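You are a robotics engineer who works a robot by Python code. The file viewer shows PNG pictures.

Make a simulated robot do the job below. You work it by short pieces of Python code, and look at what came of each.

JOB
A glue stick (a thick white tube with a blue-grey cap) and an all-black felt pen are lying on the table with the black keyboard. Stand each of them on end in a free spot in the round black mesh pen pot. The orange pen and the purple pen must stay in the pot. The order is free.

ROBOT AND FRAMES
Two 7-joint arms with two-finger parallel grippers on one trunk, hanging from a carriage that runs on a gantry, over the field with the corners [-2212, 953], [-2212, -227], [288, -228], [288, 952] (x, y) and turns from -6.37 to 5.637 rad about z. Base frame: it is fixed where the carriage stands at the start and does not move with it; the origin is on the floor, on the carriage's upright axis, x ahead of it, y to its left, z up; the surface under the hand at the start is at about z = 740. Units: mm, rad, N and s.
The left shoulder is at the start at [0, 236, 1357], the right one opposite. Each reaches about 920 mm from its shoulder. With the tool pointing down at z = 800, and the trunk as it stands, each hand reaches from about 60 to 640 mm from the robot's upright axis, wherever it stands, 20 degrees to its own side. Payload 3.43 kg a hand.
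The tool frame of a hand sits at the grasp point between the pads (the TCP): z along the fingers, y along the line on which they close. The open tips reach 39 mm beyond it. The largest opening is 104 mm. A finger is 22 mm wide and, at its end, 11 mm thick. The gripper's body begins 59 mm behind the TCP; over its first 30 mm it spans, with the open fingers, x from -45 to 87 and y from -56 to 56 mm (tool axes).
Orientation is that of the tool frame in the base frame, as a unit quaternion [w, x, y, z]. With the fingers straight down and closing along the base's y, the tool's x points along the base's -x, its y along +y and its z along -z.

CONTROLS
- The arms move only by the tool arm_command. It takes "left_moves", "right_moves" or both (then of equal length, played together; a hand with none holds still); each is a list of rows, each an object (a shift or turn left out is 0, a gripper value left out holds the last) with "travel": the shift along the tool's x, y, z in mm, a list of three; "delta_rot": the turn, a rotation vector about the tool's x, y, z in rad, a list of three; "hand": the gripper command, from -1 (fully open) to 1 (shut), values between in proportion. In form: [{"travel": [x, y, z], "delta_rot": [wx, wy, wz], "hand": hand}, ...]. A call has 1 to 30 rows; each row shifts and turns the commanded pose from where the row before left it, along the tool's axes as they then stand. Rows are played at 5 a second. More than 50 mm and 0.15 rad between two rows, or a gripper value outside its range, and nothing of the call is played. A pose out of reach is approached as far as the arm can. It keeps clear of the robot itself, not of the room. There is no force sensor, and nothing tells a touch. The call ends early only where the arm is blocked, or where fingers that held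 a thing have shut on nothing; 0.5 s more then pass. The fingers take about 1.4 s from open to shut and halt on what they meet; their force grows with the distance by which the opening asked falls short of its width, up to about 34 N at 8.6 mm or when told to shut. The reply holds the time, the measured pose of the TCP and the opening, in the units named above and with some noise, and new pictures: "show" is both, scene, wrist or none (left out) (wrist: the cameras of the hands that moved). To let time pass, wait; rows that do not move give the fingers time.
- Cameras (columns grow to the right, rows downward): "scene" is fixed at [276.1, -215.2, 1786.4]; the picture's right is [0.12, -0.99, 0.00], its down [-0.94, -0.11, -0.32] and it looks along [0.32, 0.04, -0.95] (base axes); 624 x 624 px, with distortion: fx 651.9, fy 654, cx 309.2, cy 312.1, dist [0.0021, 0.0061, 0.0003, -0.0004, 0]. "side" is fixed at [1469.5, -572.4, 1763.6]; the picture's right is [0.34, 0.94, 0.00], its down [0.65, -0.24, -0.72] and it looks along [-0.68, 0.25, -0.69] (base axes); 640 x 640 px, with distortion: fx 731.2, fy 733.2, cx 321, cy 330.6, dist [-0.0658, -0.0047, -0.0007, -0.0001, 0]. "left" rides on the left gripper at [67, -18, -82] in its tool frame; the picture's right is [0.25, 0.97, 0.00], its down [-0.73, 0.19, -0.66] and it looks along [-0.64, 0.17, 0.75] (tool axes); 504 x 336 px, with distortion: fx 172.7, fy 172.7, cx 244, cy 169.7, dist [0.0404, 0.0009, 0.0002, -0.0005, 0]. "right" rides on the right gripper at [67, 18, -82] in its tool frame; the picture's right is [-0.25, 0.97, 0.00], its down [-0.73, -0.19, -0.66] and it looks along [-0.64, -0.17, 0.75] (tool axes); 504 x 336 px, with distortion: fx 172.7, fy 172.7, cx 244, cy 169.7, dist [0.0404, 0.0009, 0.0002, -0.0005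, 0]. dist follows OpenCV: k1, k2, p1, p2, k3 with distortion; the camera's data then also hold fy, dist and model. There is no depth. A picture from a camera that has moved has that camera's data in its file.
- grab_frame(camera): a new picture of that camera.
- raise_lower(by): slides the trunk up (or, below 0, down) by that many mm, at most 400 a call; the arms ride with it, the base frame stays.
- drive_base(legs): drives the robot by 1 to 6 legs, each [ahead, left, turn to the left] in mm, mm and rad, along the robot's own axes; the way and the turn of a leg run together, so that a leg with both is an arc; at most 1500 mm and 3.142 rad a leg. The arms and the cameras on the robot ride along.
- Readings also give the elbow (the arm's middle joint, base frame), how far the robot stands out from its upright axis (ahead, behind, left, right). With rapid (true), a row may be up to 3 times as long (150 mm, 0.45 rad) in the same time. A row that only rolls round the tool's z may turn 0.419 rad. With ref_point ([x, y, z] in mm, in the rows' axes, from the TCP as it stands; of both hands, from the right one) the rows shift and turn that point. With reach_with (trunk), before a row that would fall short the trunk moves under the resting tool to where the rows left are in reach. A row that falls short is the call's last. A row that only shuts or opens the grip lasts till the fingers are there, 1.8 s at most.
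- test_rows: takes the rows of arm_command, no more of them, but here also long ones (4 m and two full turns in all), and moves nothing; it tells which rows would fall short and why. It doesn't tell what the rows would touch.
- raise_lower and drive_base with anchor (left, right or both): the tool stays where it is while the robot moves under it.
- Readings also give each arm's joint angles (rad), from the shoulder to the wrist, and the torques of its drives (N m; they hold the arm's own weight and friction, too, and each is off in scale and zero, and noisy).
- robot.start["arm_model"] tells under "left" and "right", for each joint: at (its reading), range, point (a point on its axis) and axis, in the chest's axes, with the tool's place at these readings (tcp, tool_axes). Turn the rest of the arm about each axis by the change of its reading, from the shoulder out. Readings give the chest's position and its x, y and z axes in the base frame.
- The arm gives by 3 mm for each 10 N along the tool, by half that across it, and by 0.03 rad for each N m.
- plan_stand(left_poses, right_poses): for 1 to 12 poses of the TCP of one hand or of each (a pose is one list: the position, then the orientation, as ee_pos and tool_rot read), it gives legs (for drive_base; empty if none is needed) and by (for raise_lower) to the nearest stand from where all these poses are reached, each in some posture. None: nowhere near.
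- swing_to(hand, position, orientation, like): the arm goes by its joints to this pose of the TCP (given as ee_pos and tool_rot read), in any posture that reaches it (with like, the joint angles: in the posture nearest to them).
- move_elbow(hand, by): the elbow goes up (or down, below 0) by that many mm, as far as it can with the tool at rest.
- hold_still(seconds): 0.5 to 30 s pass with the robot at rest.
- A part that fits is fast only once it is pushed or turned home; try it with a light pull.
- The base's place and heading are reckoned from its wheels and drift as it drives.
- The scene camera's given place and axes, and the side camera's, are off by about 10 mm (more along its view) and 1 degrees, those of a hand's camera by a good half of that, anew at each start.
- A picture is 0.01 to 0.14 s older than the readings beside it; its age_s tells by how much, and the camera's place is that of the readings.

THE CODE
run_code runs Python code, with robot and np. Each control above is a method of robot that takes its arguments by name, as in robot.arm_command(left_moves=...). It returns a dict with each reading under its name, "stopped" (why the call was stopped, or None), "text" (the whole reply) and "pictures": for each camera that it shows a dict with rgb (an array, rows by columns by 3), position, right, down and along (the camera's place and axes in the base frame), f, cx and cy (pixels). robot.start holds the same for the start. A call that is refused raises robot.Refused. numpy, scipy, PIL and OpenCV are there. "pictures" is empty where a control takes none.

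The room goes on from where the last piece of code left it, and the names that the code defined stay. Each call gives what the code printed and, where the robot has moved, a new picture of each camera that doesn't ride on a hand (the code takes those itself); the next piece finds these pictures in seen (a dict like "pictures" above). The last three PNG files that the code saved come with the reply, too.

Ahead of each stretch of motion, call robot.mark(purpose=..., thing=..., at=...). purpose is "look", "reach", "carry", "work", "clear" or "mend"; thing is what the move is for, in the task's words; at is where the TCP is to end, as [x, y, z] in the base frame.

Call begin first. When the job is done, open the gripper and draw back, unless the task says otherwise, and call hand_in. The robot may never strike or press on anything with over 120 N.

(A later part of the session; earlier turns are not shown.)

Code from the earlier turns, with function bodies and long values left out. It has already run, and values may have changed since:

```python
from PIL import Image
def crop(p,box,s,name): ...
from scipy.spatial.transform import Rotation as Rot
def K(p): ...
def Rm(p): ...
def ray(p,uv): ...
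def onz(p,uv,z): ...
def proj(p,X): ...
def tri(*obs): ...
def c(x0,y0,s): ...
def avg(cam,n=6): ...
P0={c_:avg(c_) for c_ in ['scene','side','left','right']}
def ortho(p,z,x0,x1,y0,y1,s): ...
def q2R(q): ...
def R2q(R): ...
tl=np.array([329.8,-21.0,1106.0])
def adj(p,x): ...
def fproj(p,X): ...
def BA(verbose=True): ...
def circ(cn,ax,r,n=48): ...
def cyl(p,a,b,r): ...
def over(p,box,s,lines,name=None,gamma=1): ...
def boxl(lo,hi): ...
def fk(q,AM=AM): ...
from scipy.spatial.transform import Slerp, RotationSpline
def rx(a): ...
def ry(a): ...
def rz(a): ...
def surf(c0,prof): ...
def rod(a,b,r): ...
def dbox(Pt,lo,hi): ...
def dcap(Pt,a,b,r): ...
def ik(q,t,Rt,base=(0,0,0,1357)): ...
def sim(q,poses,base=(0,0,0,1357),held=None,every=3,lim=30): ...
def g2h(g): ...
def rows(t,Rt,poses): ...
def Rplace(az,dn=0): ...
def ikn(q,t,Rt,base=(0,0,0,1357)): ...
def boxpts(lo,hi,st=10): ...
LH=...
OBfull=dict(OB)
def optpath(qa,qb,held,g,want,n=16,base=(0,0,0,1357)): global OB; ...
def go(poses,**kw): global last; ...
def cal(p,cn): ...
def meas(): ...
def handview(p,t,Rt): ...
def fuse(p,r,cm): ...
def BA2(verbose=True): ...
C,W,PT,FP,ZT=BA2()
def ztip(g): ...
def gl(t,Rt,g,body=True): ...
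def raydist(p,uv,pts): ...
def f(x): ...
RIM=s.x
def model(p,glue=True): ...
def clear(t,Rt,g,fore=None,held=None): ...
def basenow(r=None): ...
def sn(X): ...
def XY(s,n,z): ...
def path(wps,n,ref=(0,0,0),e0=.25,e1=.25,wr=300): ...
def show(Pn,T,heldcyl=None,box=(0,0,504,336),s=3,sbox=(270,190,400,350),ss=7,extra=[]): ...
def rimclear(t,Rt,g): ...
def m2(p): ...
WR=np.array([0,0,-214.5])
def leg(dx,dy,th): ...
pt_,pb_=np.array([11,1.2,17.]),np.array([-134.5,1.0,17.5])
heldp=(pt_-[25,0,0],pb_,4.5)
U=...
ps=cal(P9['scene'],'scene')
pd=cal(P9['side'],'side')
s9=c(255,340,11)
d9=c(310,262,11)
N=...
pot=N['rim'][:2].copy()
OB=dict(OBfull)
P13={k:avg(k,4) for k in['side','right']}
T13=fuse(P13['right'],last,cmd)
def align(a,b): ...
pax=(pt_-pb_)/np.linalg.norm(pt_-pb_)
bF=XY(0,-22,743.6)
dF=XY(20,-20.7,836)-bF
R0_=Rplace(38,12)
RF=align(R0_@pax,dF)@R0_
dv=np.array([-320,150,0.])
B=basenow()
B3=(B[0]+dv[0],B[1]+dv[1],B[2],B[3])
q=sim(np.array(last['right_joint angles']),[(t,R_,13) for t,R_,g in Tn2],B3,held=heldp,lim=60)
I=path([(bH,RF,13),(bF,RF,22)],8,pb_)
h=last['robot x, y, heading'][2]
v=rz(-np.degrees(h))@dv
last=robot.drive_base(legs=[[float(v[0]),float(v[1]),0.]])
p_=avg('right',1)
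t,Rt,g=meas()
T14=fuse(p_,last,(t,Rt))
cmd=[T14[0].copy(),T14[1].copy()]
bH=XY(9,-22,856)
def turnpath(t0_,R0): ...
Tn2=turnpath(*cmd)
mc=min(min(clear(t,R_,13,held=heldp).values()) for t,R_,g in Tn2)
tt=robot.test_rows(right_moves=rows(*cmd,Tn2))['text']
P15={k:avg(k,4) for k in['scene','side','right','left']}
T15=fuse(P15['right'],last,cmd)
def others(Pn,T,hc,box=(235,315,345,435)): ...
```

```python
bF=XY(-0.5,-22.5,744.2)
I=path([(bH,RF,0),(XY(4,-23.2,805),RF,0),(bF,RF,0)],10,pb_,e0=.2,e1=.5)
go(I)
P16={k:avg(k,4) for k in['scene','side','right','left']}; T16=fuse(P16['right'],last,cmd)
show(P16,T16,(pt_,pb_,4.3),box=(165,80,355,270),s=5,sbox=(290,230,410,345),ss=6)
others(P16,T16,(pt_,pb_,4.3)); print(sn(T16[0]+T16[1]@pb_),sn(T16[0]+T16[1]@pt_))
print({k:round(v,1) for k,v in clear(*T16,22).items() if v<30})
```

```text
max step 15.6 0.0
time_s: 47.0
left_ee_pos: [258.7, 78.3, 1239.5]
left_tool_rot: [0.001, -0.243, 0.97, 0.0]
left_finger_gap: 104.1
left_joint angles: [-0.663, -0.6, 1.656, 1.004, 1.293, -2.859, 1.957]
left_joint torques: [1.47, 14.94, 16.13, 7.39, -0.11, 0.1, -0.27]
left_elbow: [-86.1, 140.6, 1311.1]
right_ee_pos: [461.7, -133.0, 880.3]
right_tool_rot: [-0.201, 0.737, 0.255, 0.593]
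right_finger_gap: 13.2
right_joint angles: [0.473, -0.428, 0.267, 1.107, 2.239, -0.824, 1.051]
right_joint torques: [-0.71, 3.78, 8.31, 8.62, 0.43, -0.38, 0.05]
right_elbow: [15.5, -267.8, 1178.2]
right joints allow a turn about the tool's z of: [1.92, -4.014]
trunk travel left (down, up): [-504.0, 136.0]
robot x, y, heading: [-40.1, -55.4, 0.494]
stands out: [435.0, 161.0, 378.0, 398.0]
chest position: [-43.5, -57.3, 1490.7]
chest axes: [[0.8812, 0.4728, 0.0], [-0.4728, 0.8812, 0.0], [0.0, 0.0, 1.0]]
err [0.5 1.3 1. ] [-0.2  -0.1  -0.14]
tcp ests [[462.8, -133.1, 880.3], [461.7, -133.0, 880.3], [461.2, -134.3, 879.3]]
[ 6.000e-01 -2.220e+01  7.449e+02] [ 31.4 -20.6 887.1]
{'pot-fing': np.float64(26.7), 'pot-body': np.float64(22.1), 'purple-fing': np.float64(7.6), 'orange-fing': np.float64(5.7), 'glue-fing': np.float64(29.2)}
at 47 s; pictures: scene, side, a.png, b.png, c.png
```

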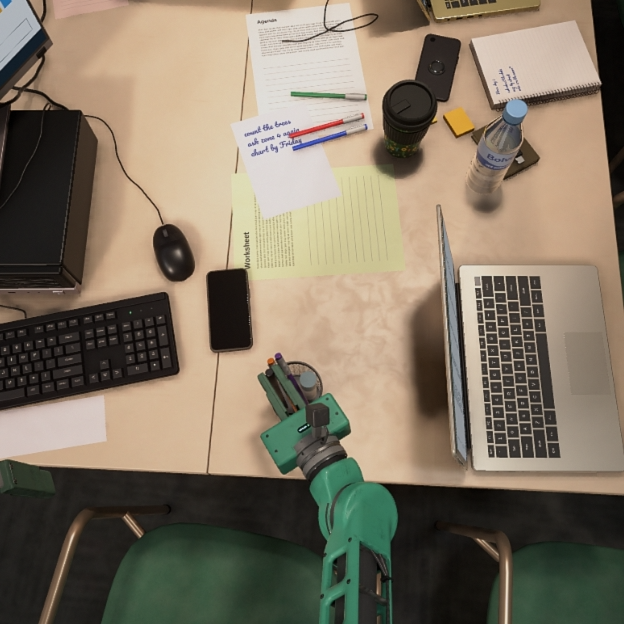

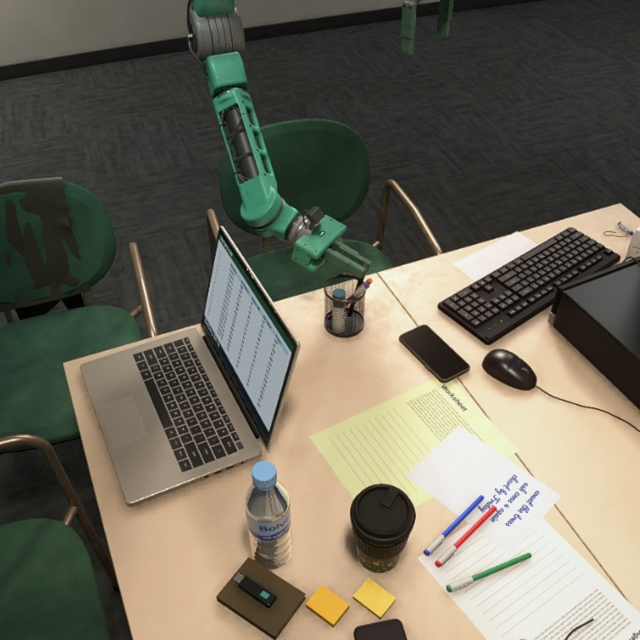

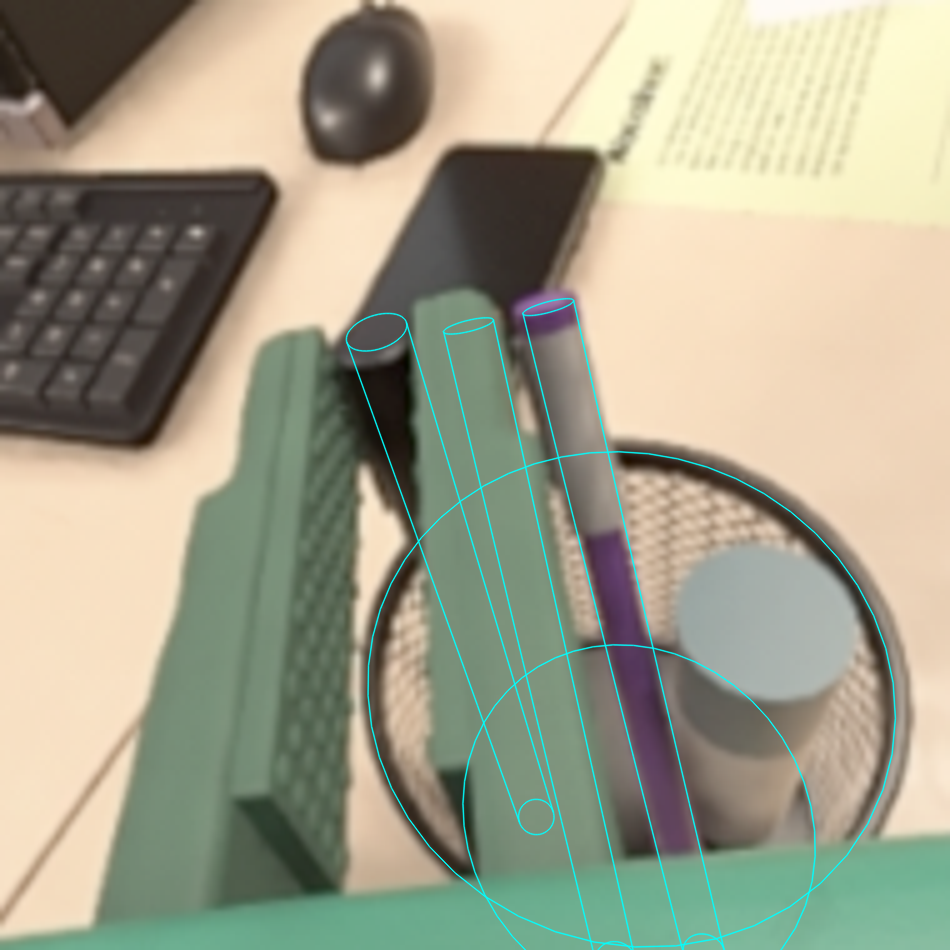

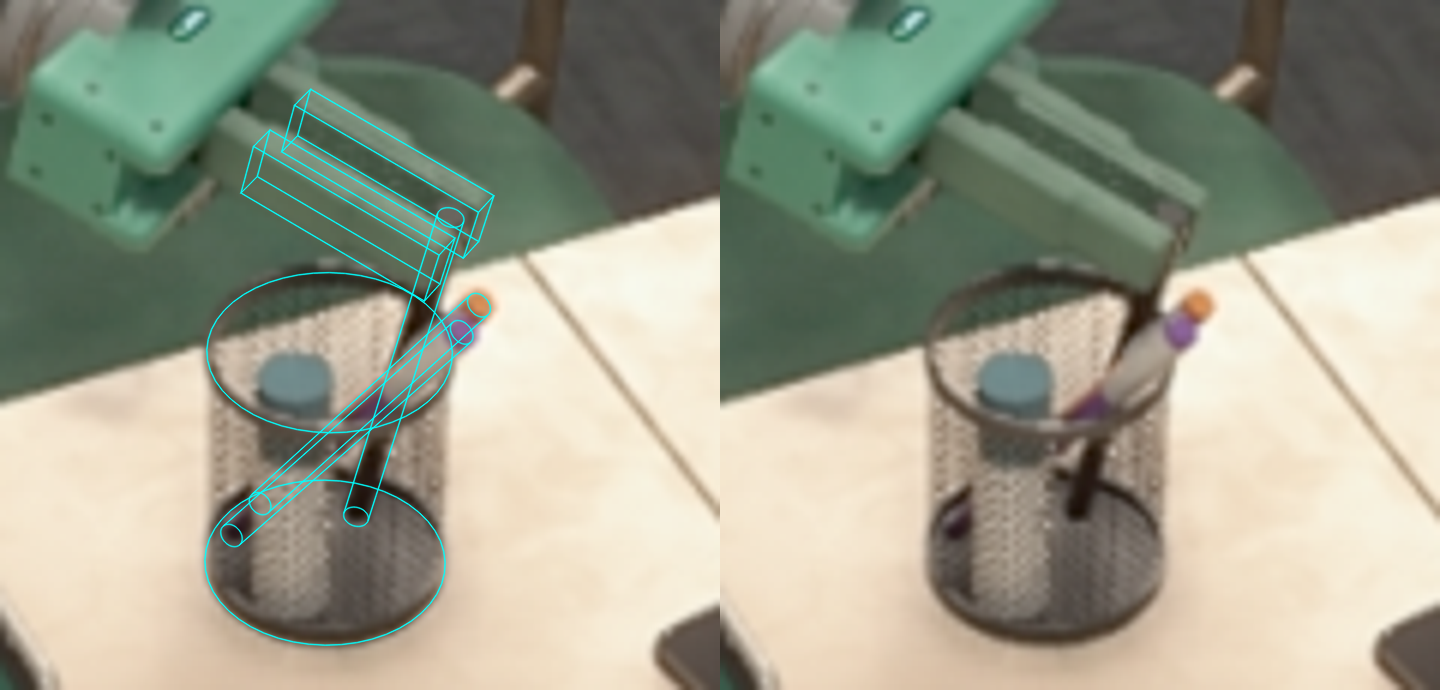

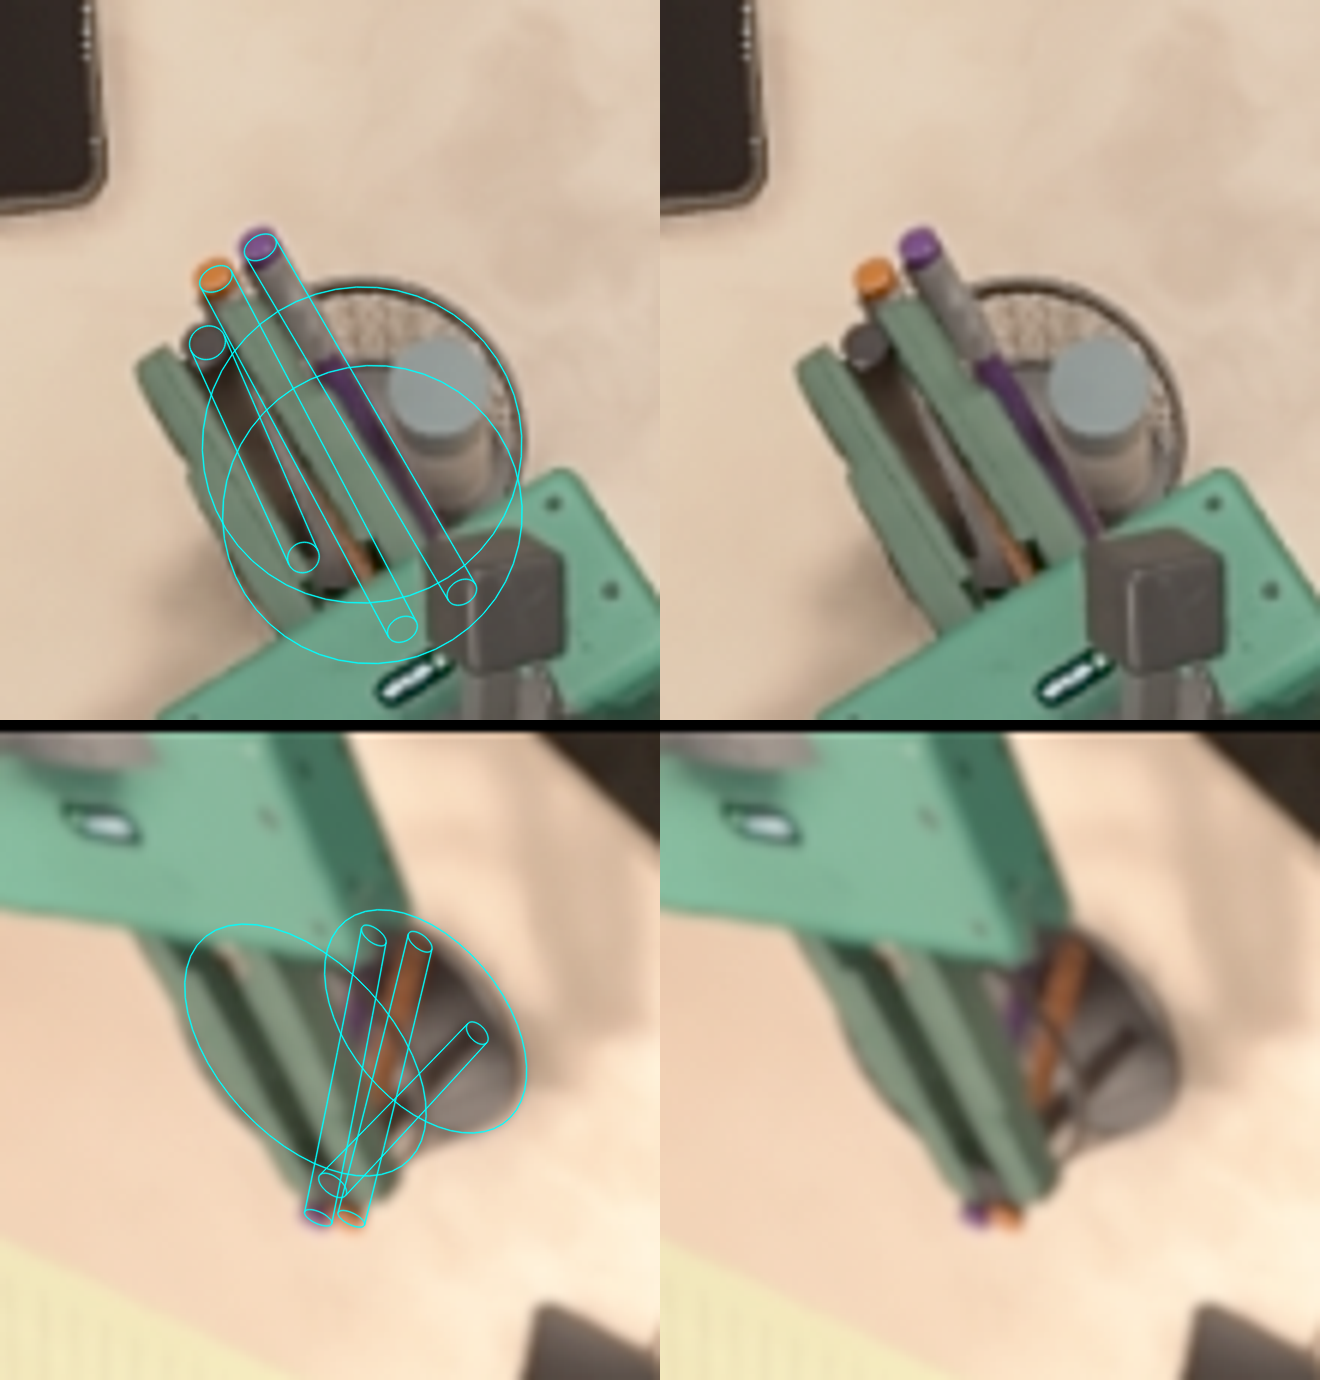

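```python
t0_=cmd[0].copy(); tE=t0_-95*RF[:,2]+[0,0,80]
E=path([(t0_,RF,22),(t0_-28*RF[:,2]+[0,0,8],RF,26),(tE,RF,104)],9,e0=.3,e1=.3)
mc=min(min(clear(t,R_,g).values()) for t,R_,g in E); print(mc); assert mc>5
robot.mark(purpose='clear',thing='black felt pen',at=tE.round().tolist())
go([(t0_,RF,22)]+E)
P17={k:avg(k,4) for k in['scene','side','right','left']}; T17=fuse(P17['right'],last,cmd)
ps=cal(P17['scene'],'scene'); pd=cal(P17['side'],'side'); pr=cal(handview(P17['right'],*T17),'right'); pl=cal(P17['left'],'left')
Image.fromarray(np.hstack([over(ps,(250,340,330,430),9,[],gamma=.7),over(pd,(310,255,390,345),9,[],gamma=.7)])).save('a.png')
over(pr,(170,100,340,260),6,[],'b.png',.7)
u,v=proj(pl,[*pot,820])[0].round().astype(int); print(u,v); over(pl,(u-55,v-50,u+55,v+55),8,[],'c.png',.7)
```

```text
11.973901770531295
max step 21.3 0.0
time_s: 49.9
left_ee_pos: [258.7, 78.3, 1239.5]
left_tool_rot: [0.001, -0.243, 0.97, 0.0]
left_finger_gap: 104.1
left_joint angles: [-0.663, -0.6, 1.656, 1.004, 1.293, -2.859, 1.957]
left_joint torques: [1.44, 15.08, 15.94, 7.66, -0.19, 0.1, -0.24]
left_elbow: [-86.1, 140.6, 1311.1]
right_ee_pos: [388.6, -190.3, 981.3]
right_tool_rot: [-0.204, 0.735, 0.258, 0.592]
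right_finger_gap: 103.9
right_joint angles: [0.831, -0.881, 0.447, 1.555, 1.918, -1.136, 1.477]
right_joint torques: [0.06, -0.94, 6.39, 9.09, 0.94, -0.11, -0.03]
right_elbow: [-79.1, -211.5, 1223.6]
right joints allow a turn about the tool's z of: [1.571, -4.538]
trunk travel left (down, up): [-504.0, 136.0]
robot x, y, heading: [-40.1, -55.4, 0.494]
stands out: [389.0, 187.0, 378.0, 415.0]
chest position: [-43.5, -57.3, 1490.7]
chest axes: [[0.8812, 0.4728, 0.0], [-0.4728, 0.8812, 0.0], [0.0, 0.0, 1.0]]
err [0.5 1.1 1.5] [-0.14 -0.14  0.4 ]
tcp ests [[388.9, -188.6, 981.5], [388.6, -190.3, 981.3], [388.1, -191.4, 979.8]]
113 53
at 50 s; pictures: scene, side, a.png, b.png, c.png
```

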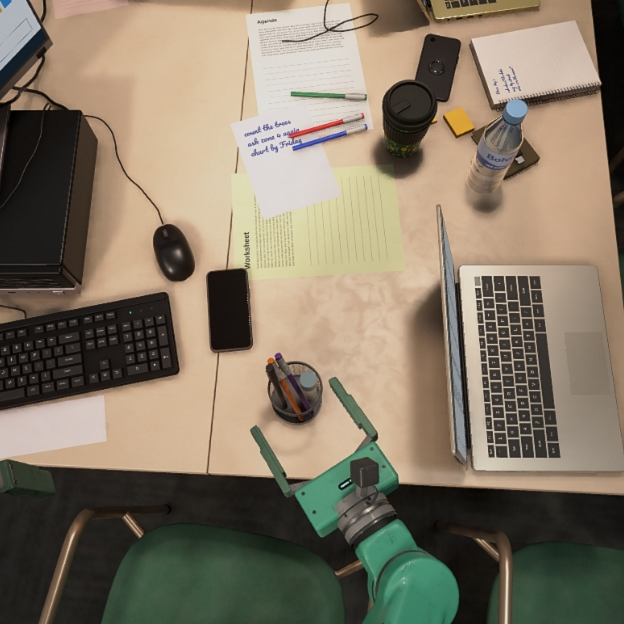

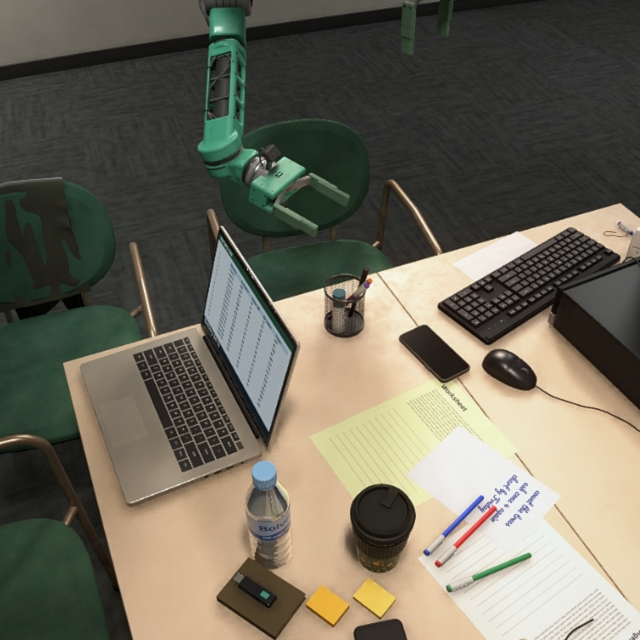

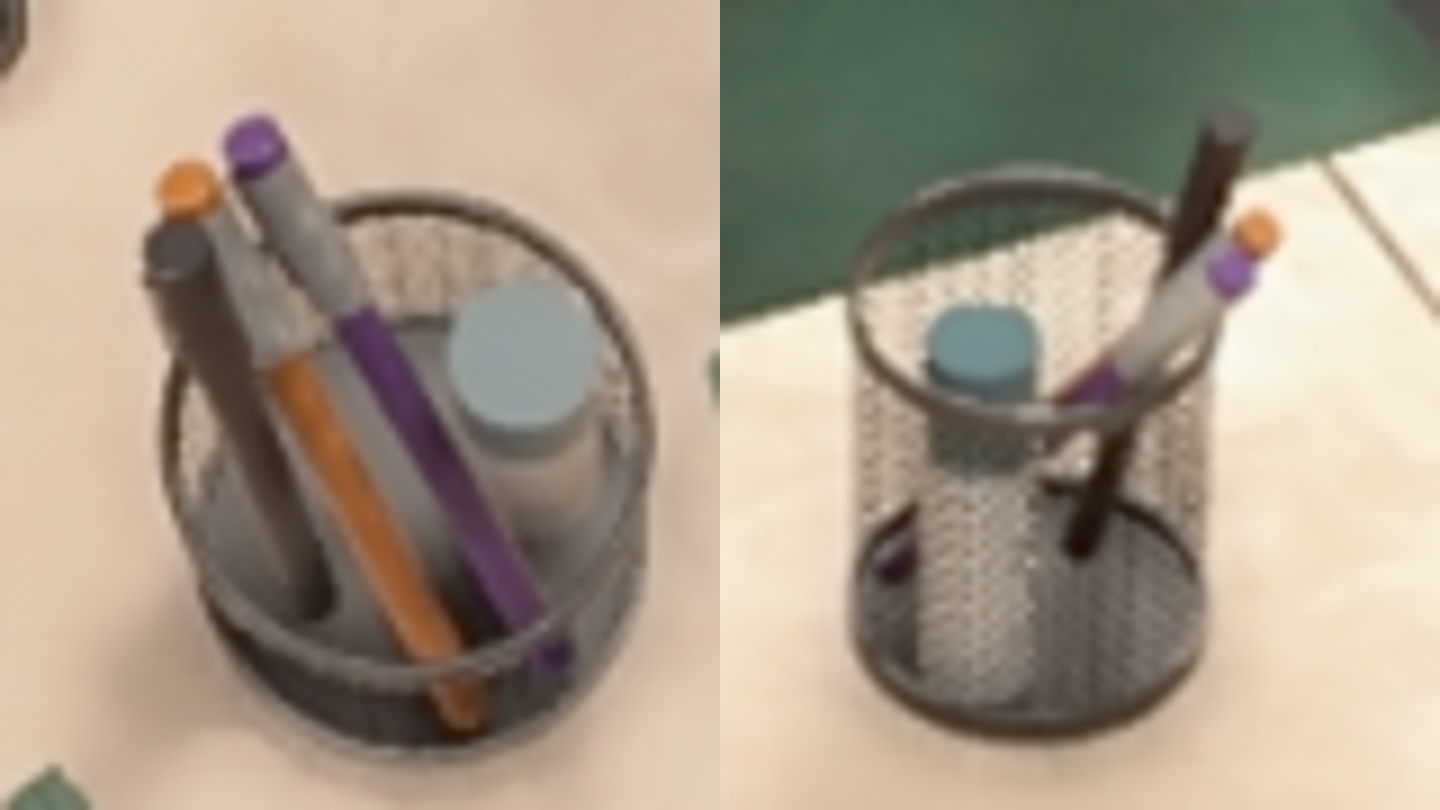

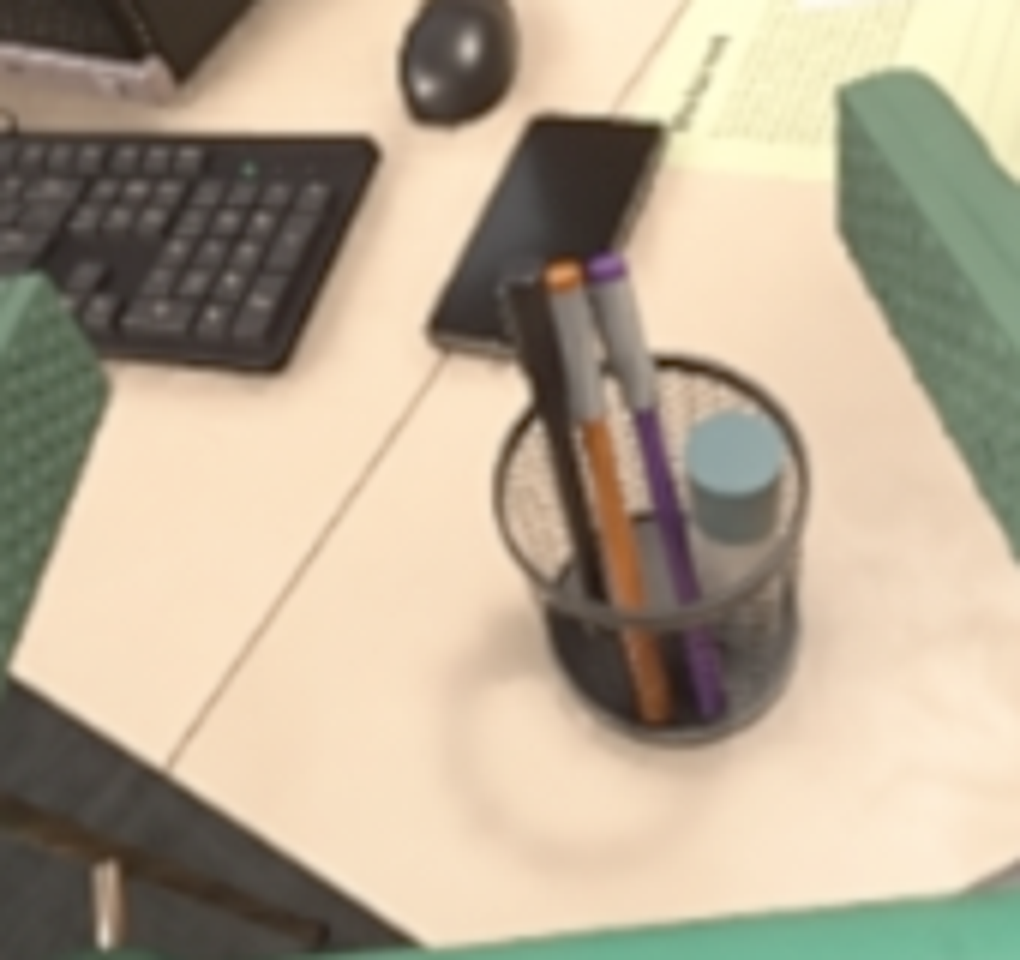

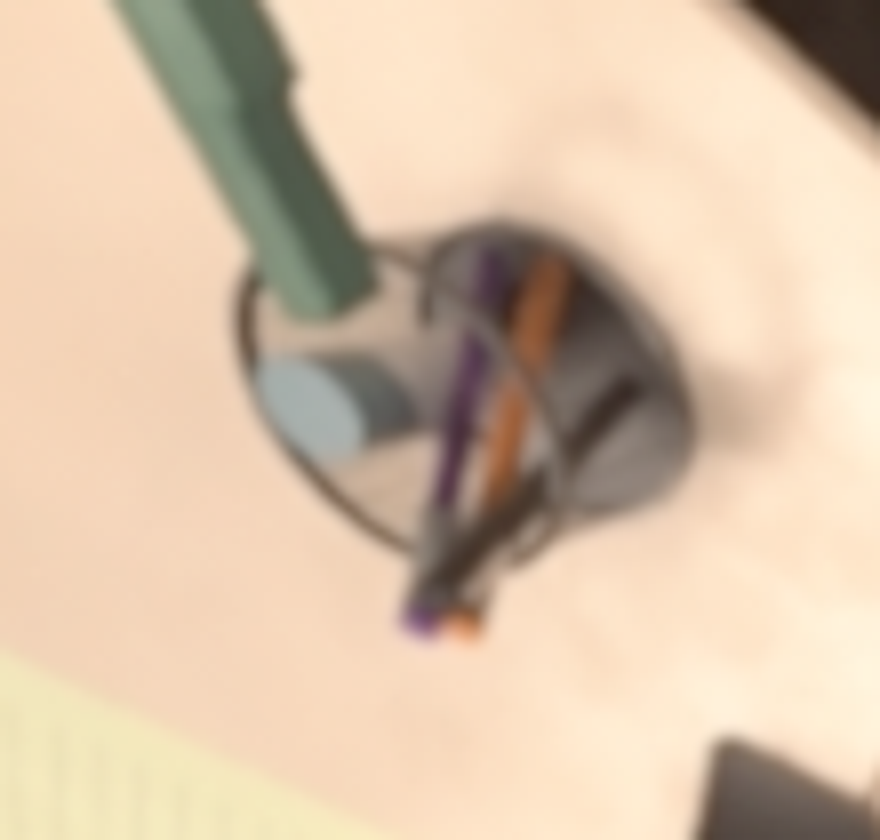

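```python
sA=c(250,340,9); dA=c(310,255,9)
top=tri((ps,sA(178,252)),(pd,dA(1230-720,124)))[0]; bot=tri((ps,sA(310,595)),(pd,dA(1079-720,548)))[0]
print(top,bot,np.degrees(np.arccos((top-bot)[2]/np.linalg.norm(top-bot))))
Image.fromarray(np.hstack([np.clip(3*np.abs(P17[k]['rgb'][:624].astype(int)-P0[k]['rgb'][:624]),0,255).astype(np.uint8) for k in('scene','side')])).save('a.png')
```

```text
[ 483.8 -122.1  885.5] [ 455.7 -140.9  746.9] 13.708578054311385
at 50 s; pictures: a.png
```

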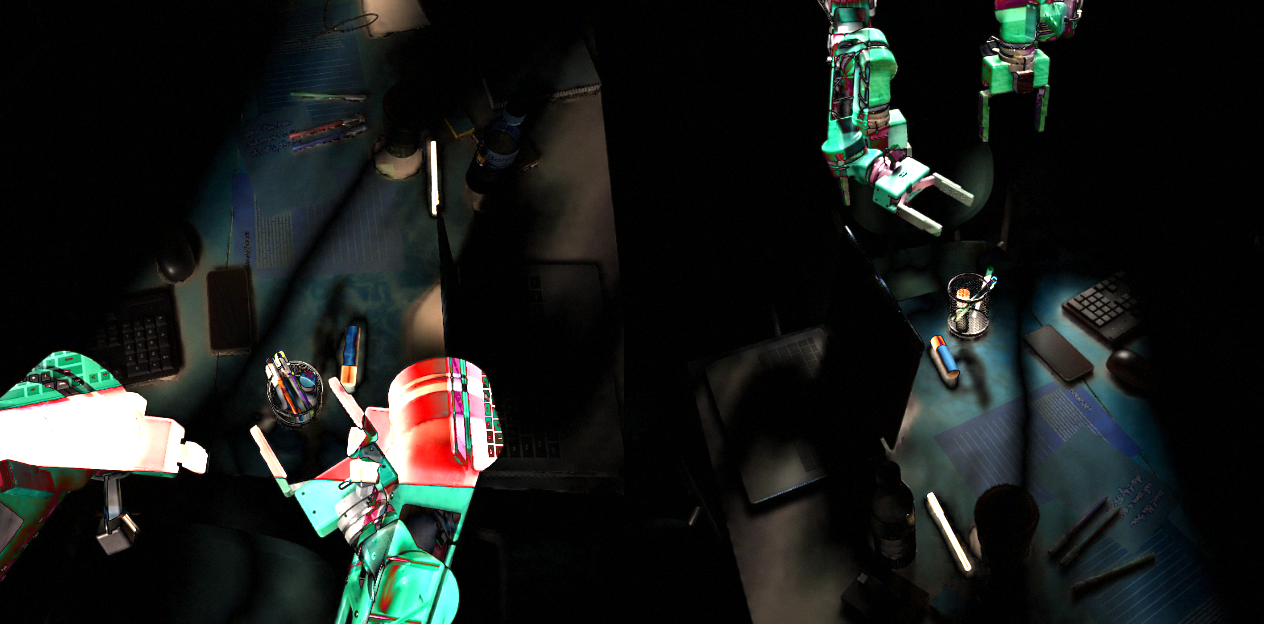

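Request:
hand_in()

```text
Handed in.
```

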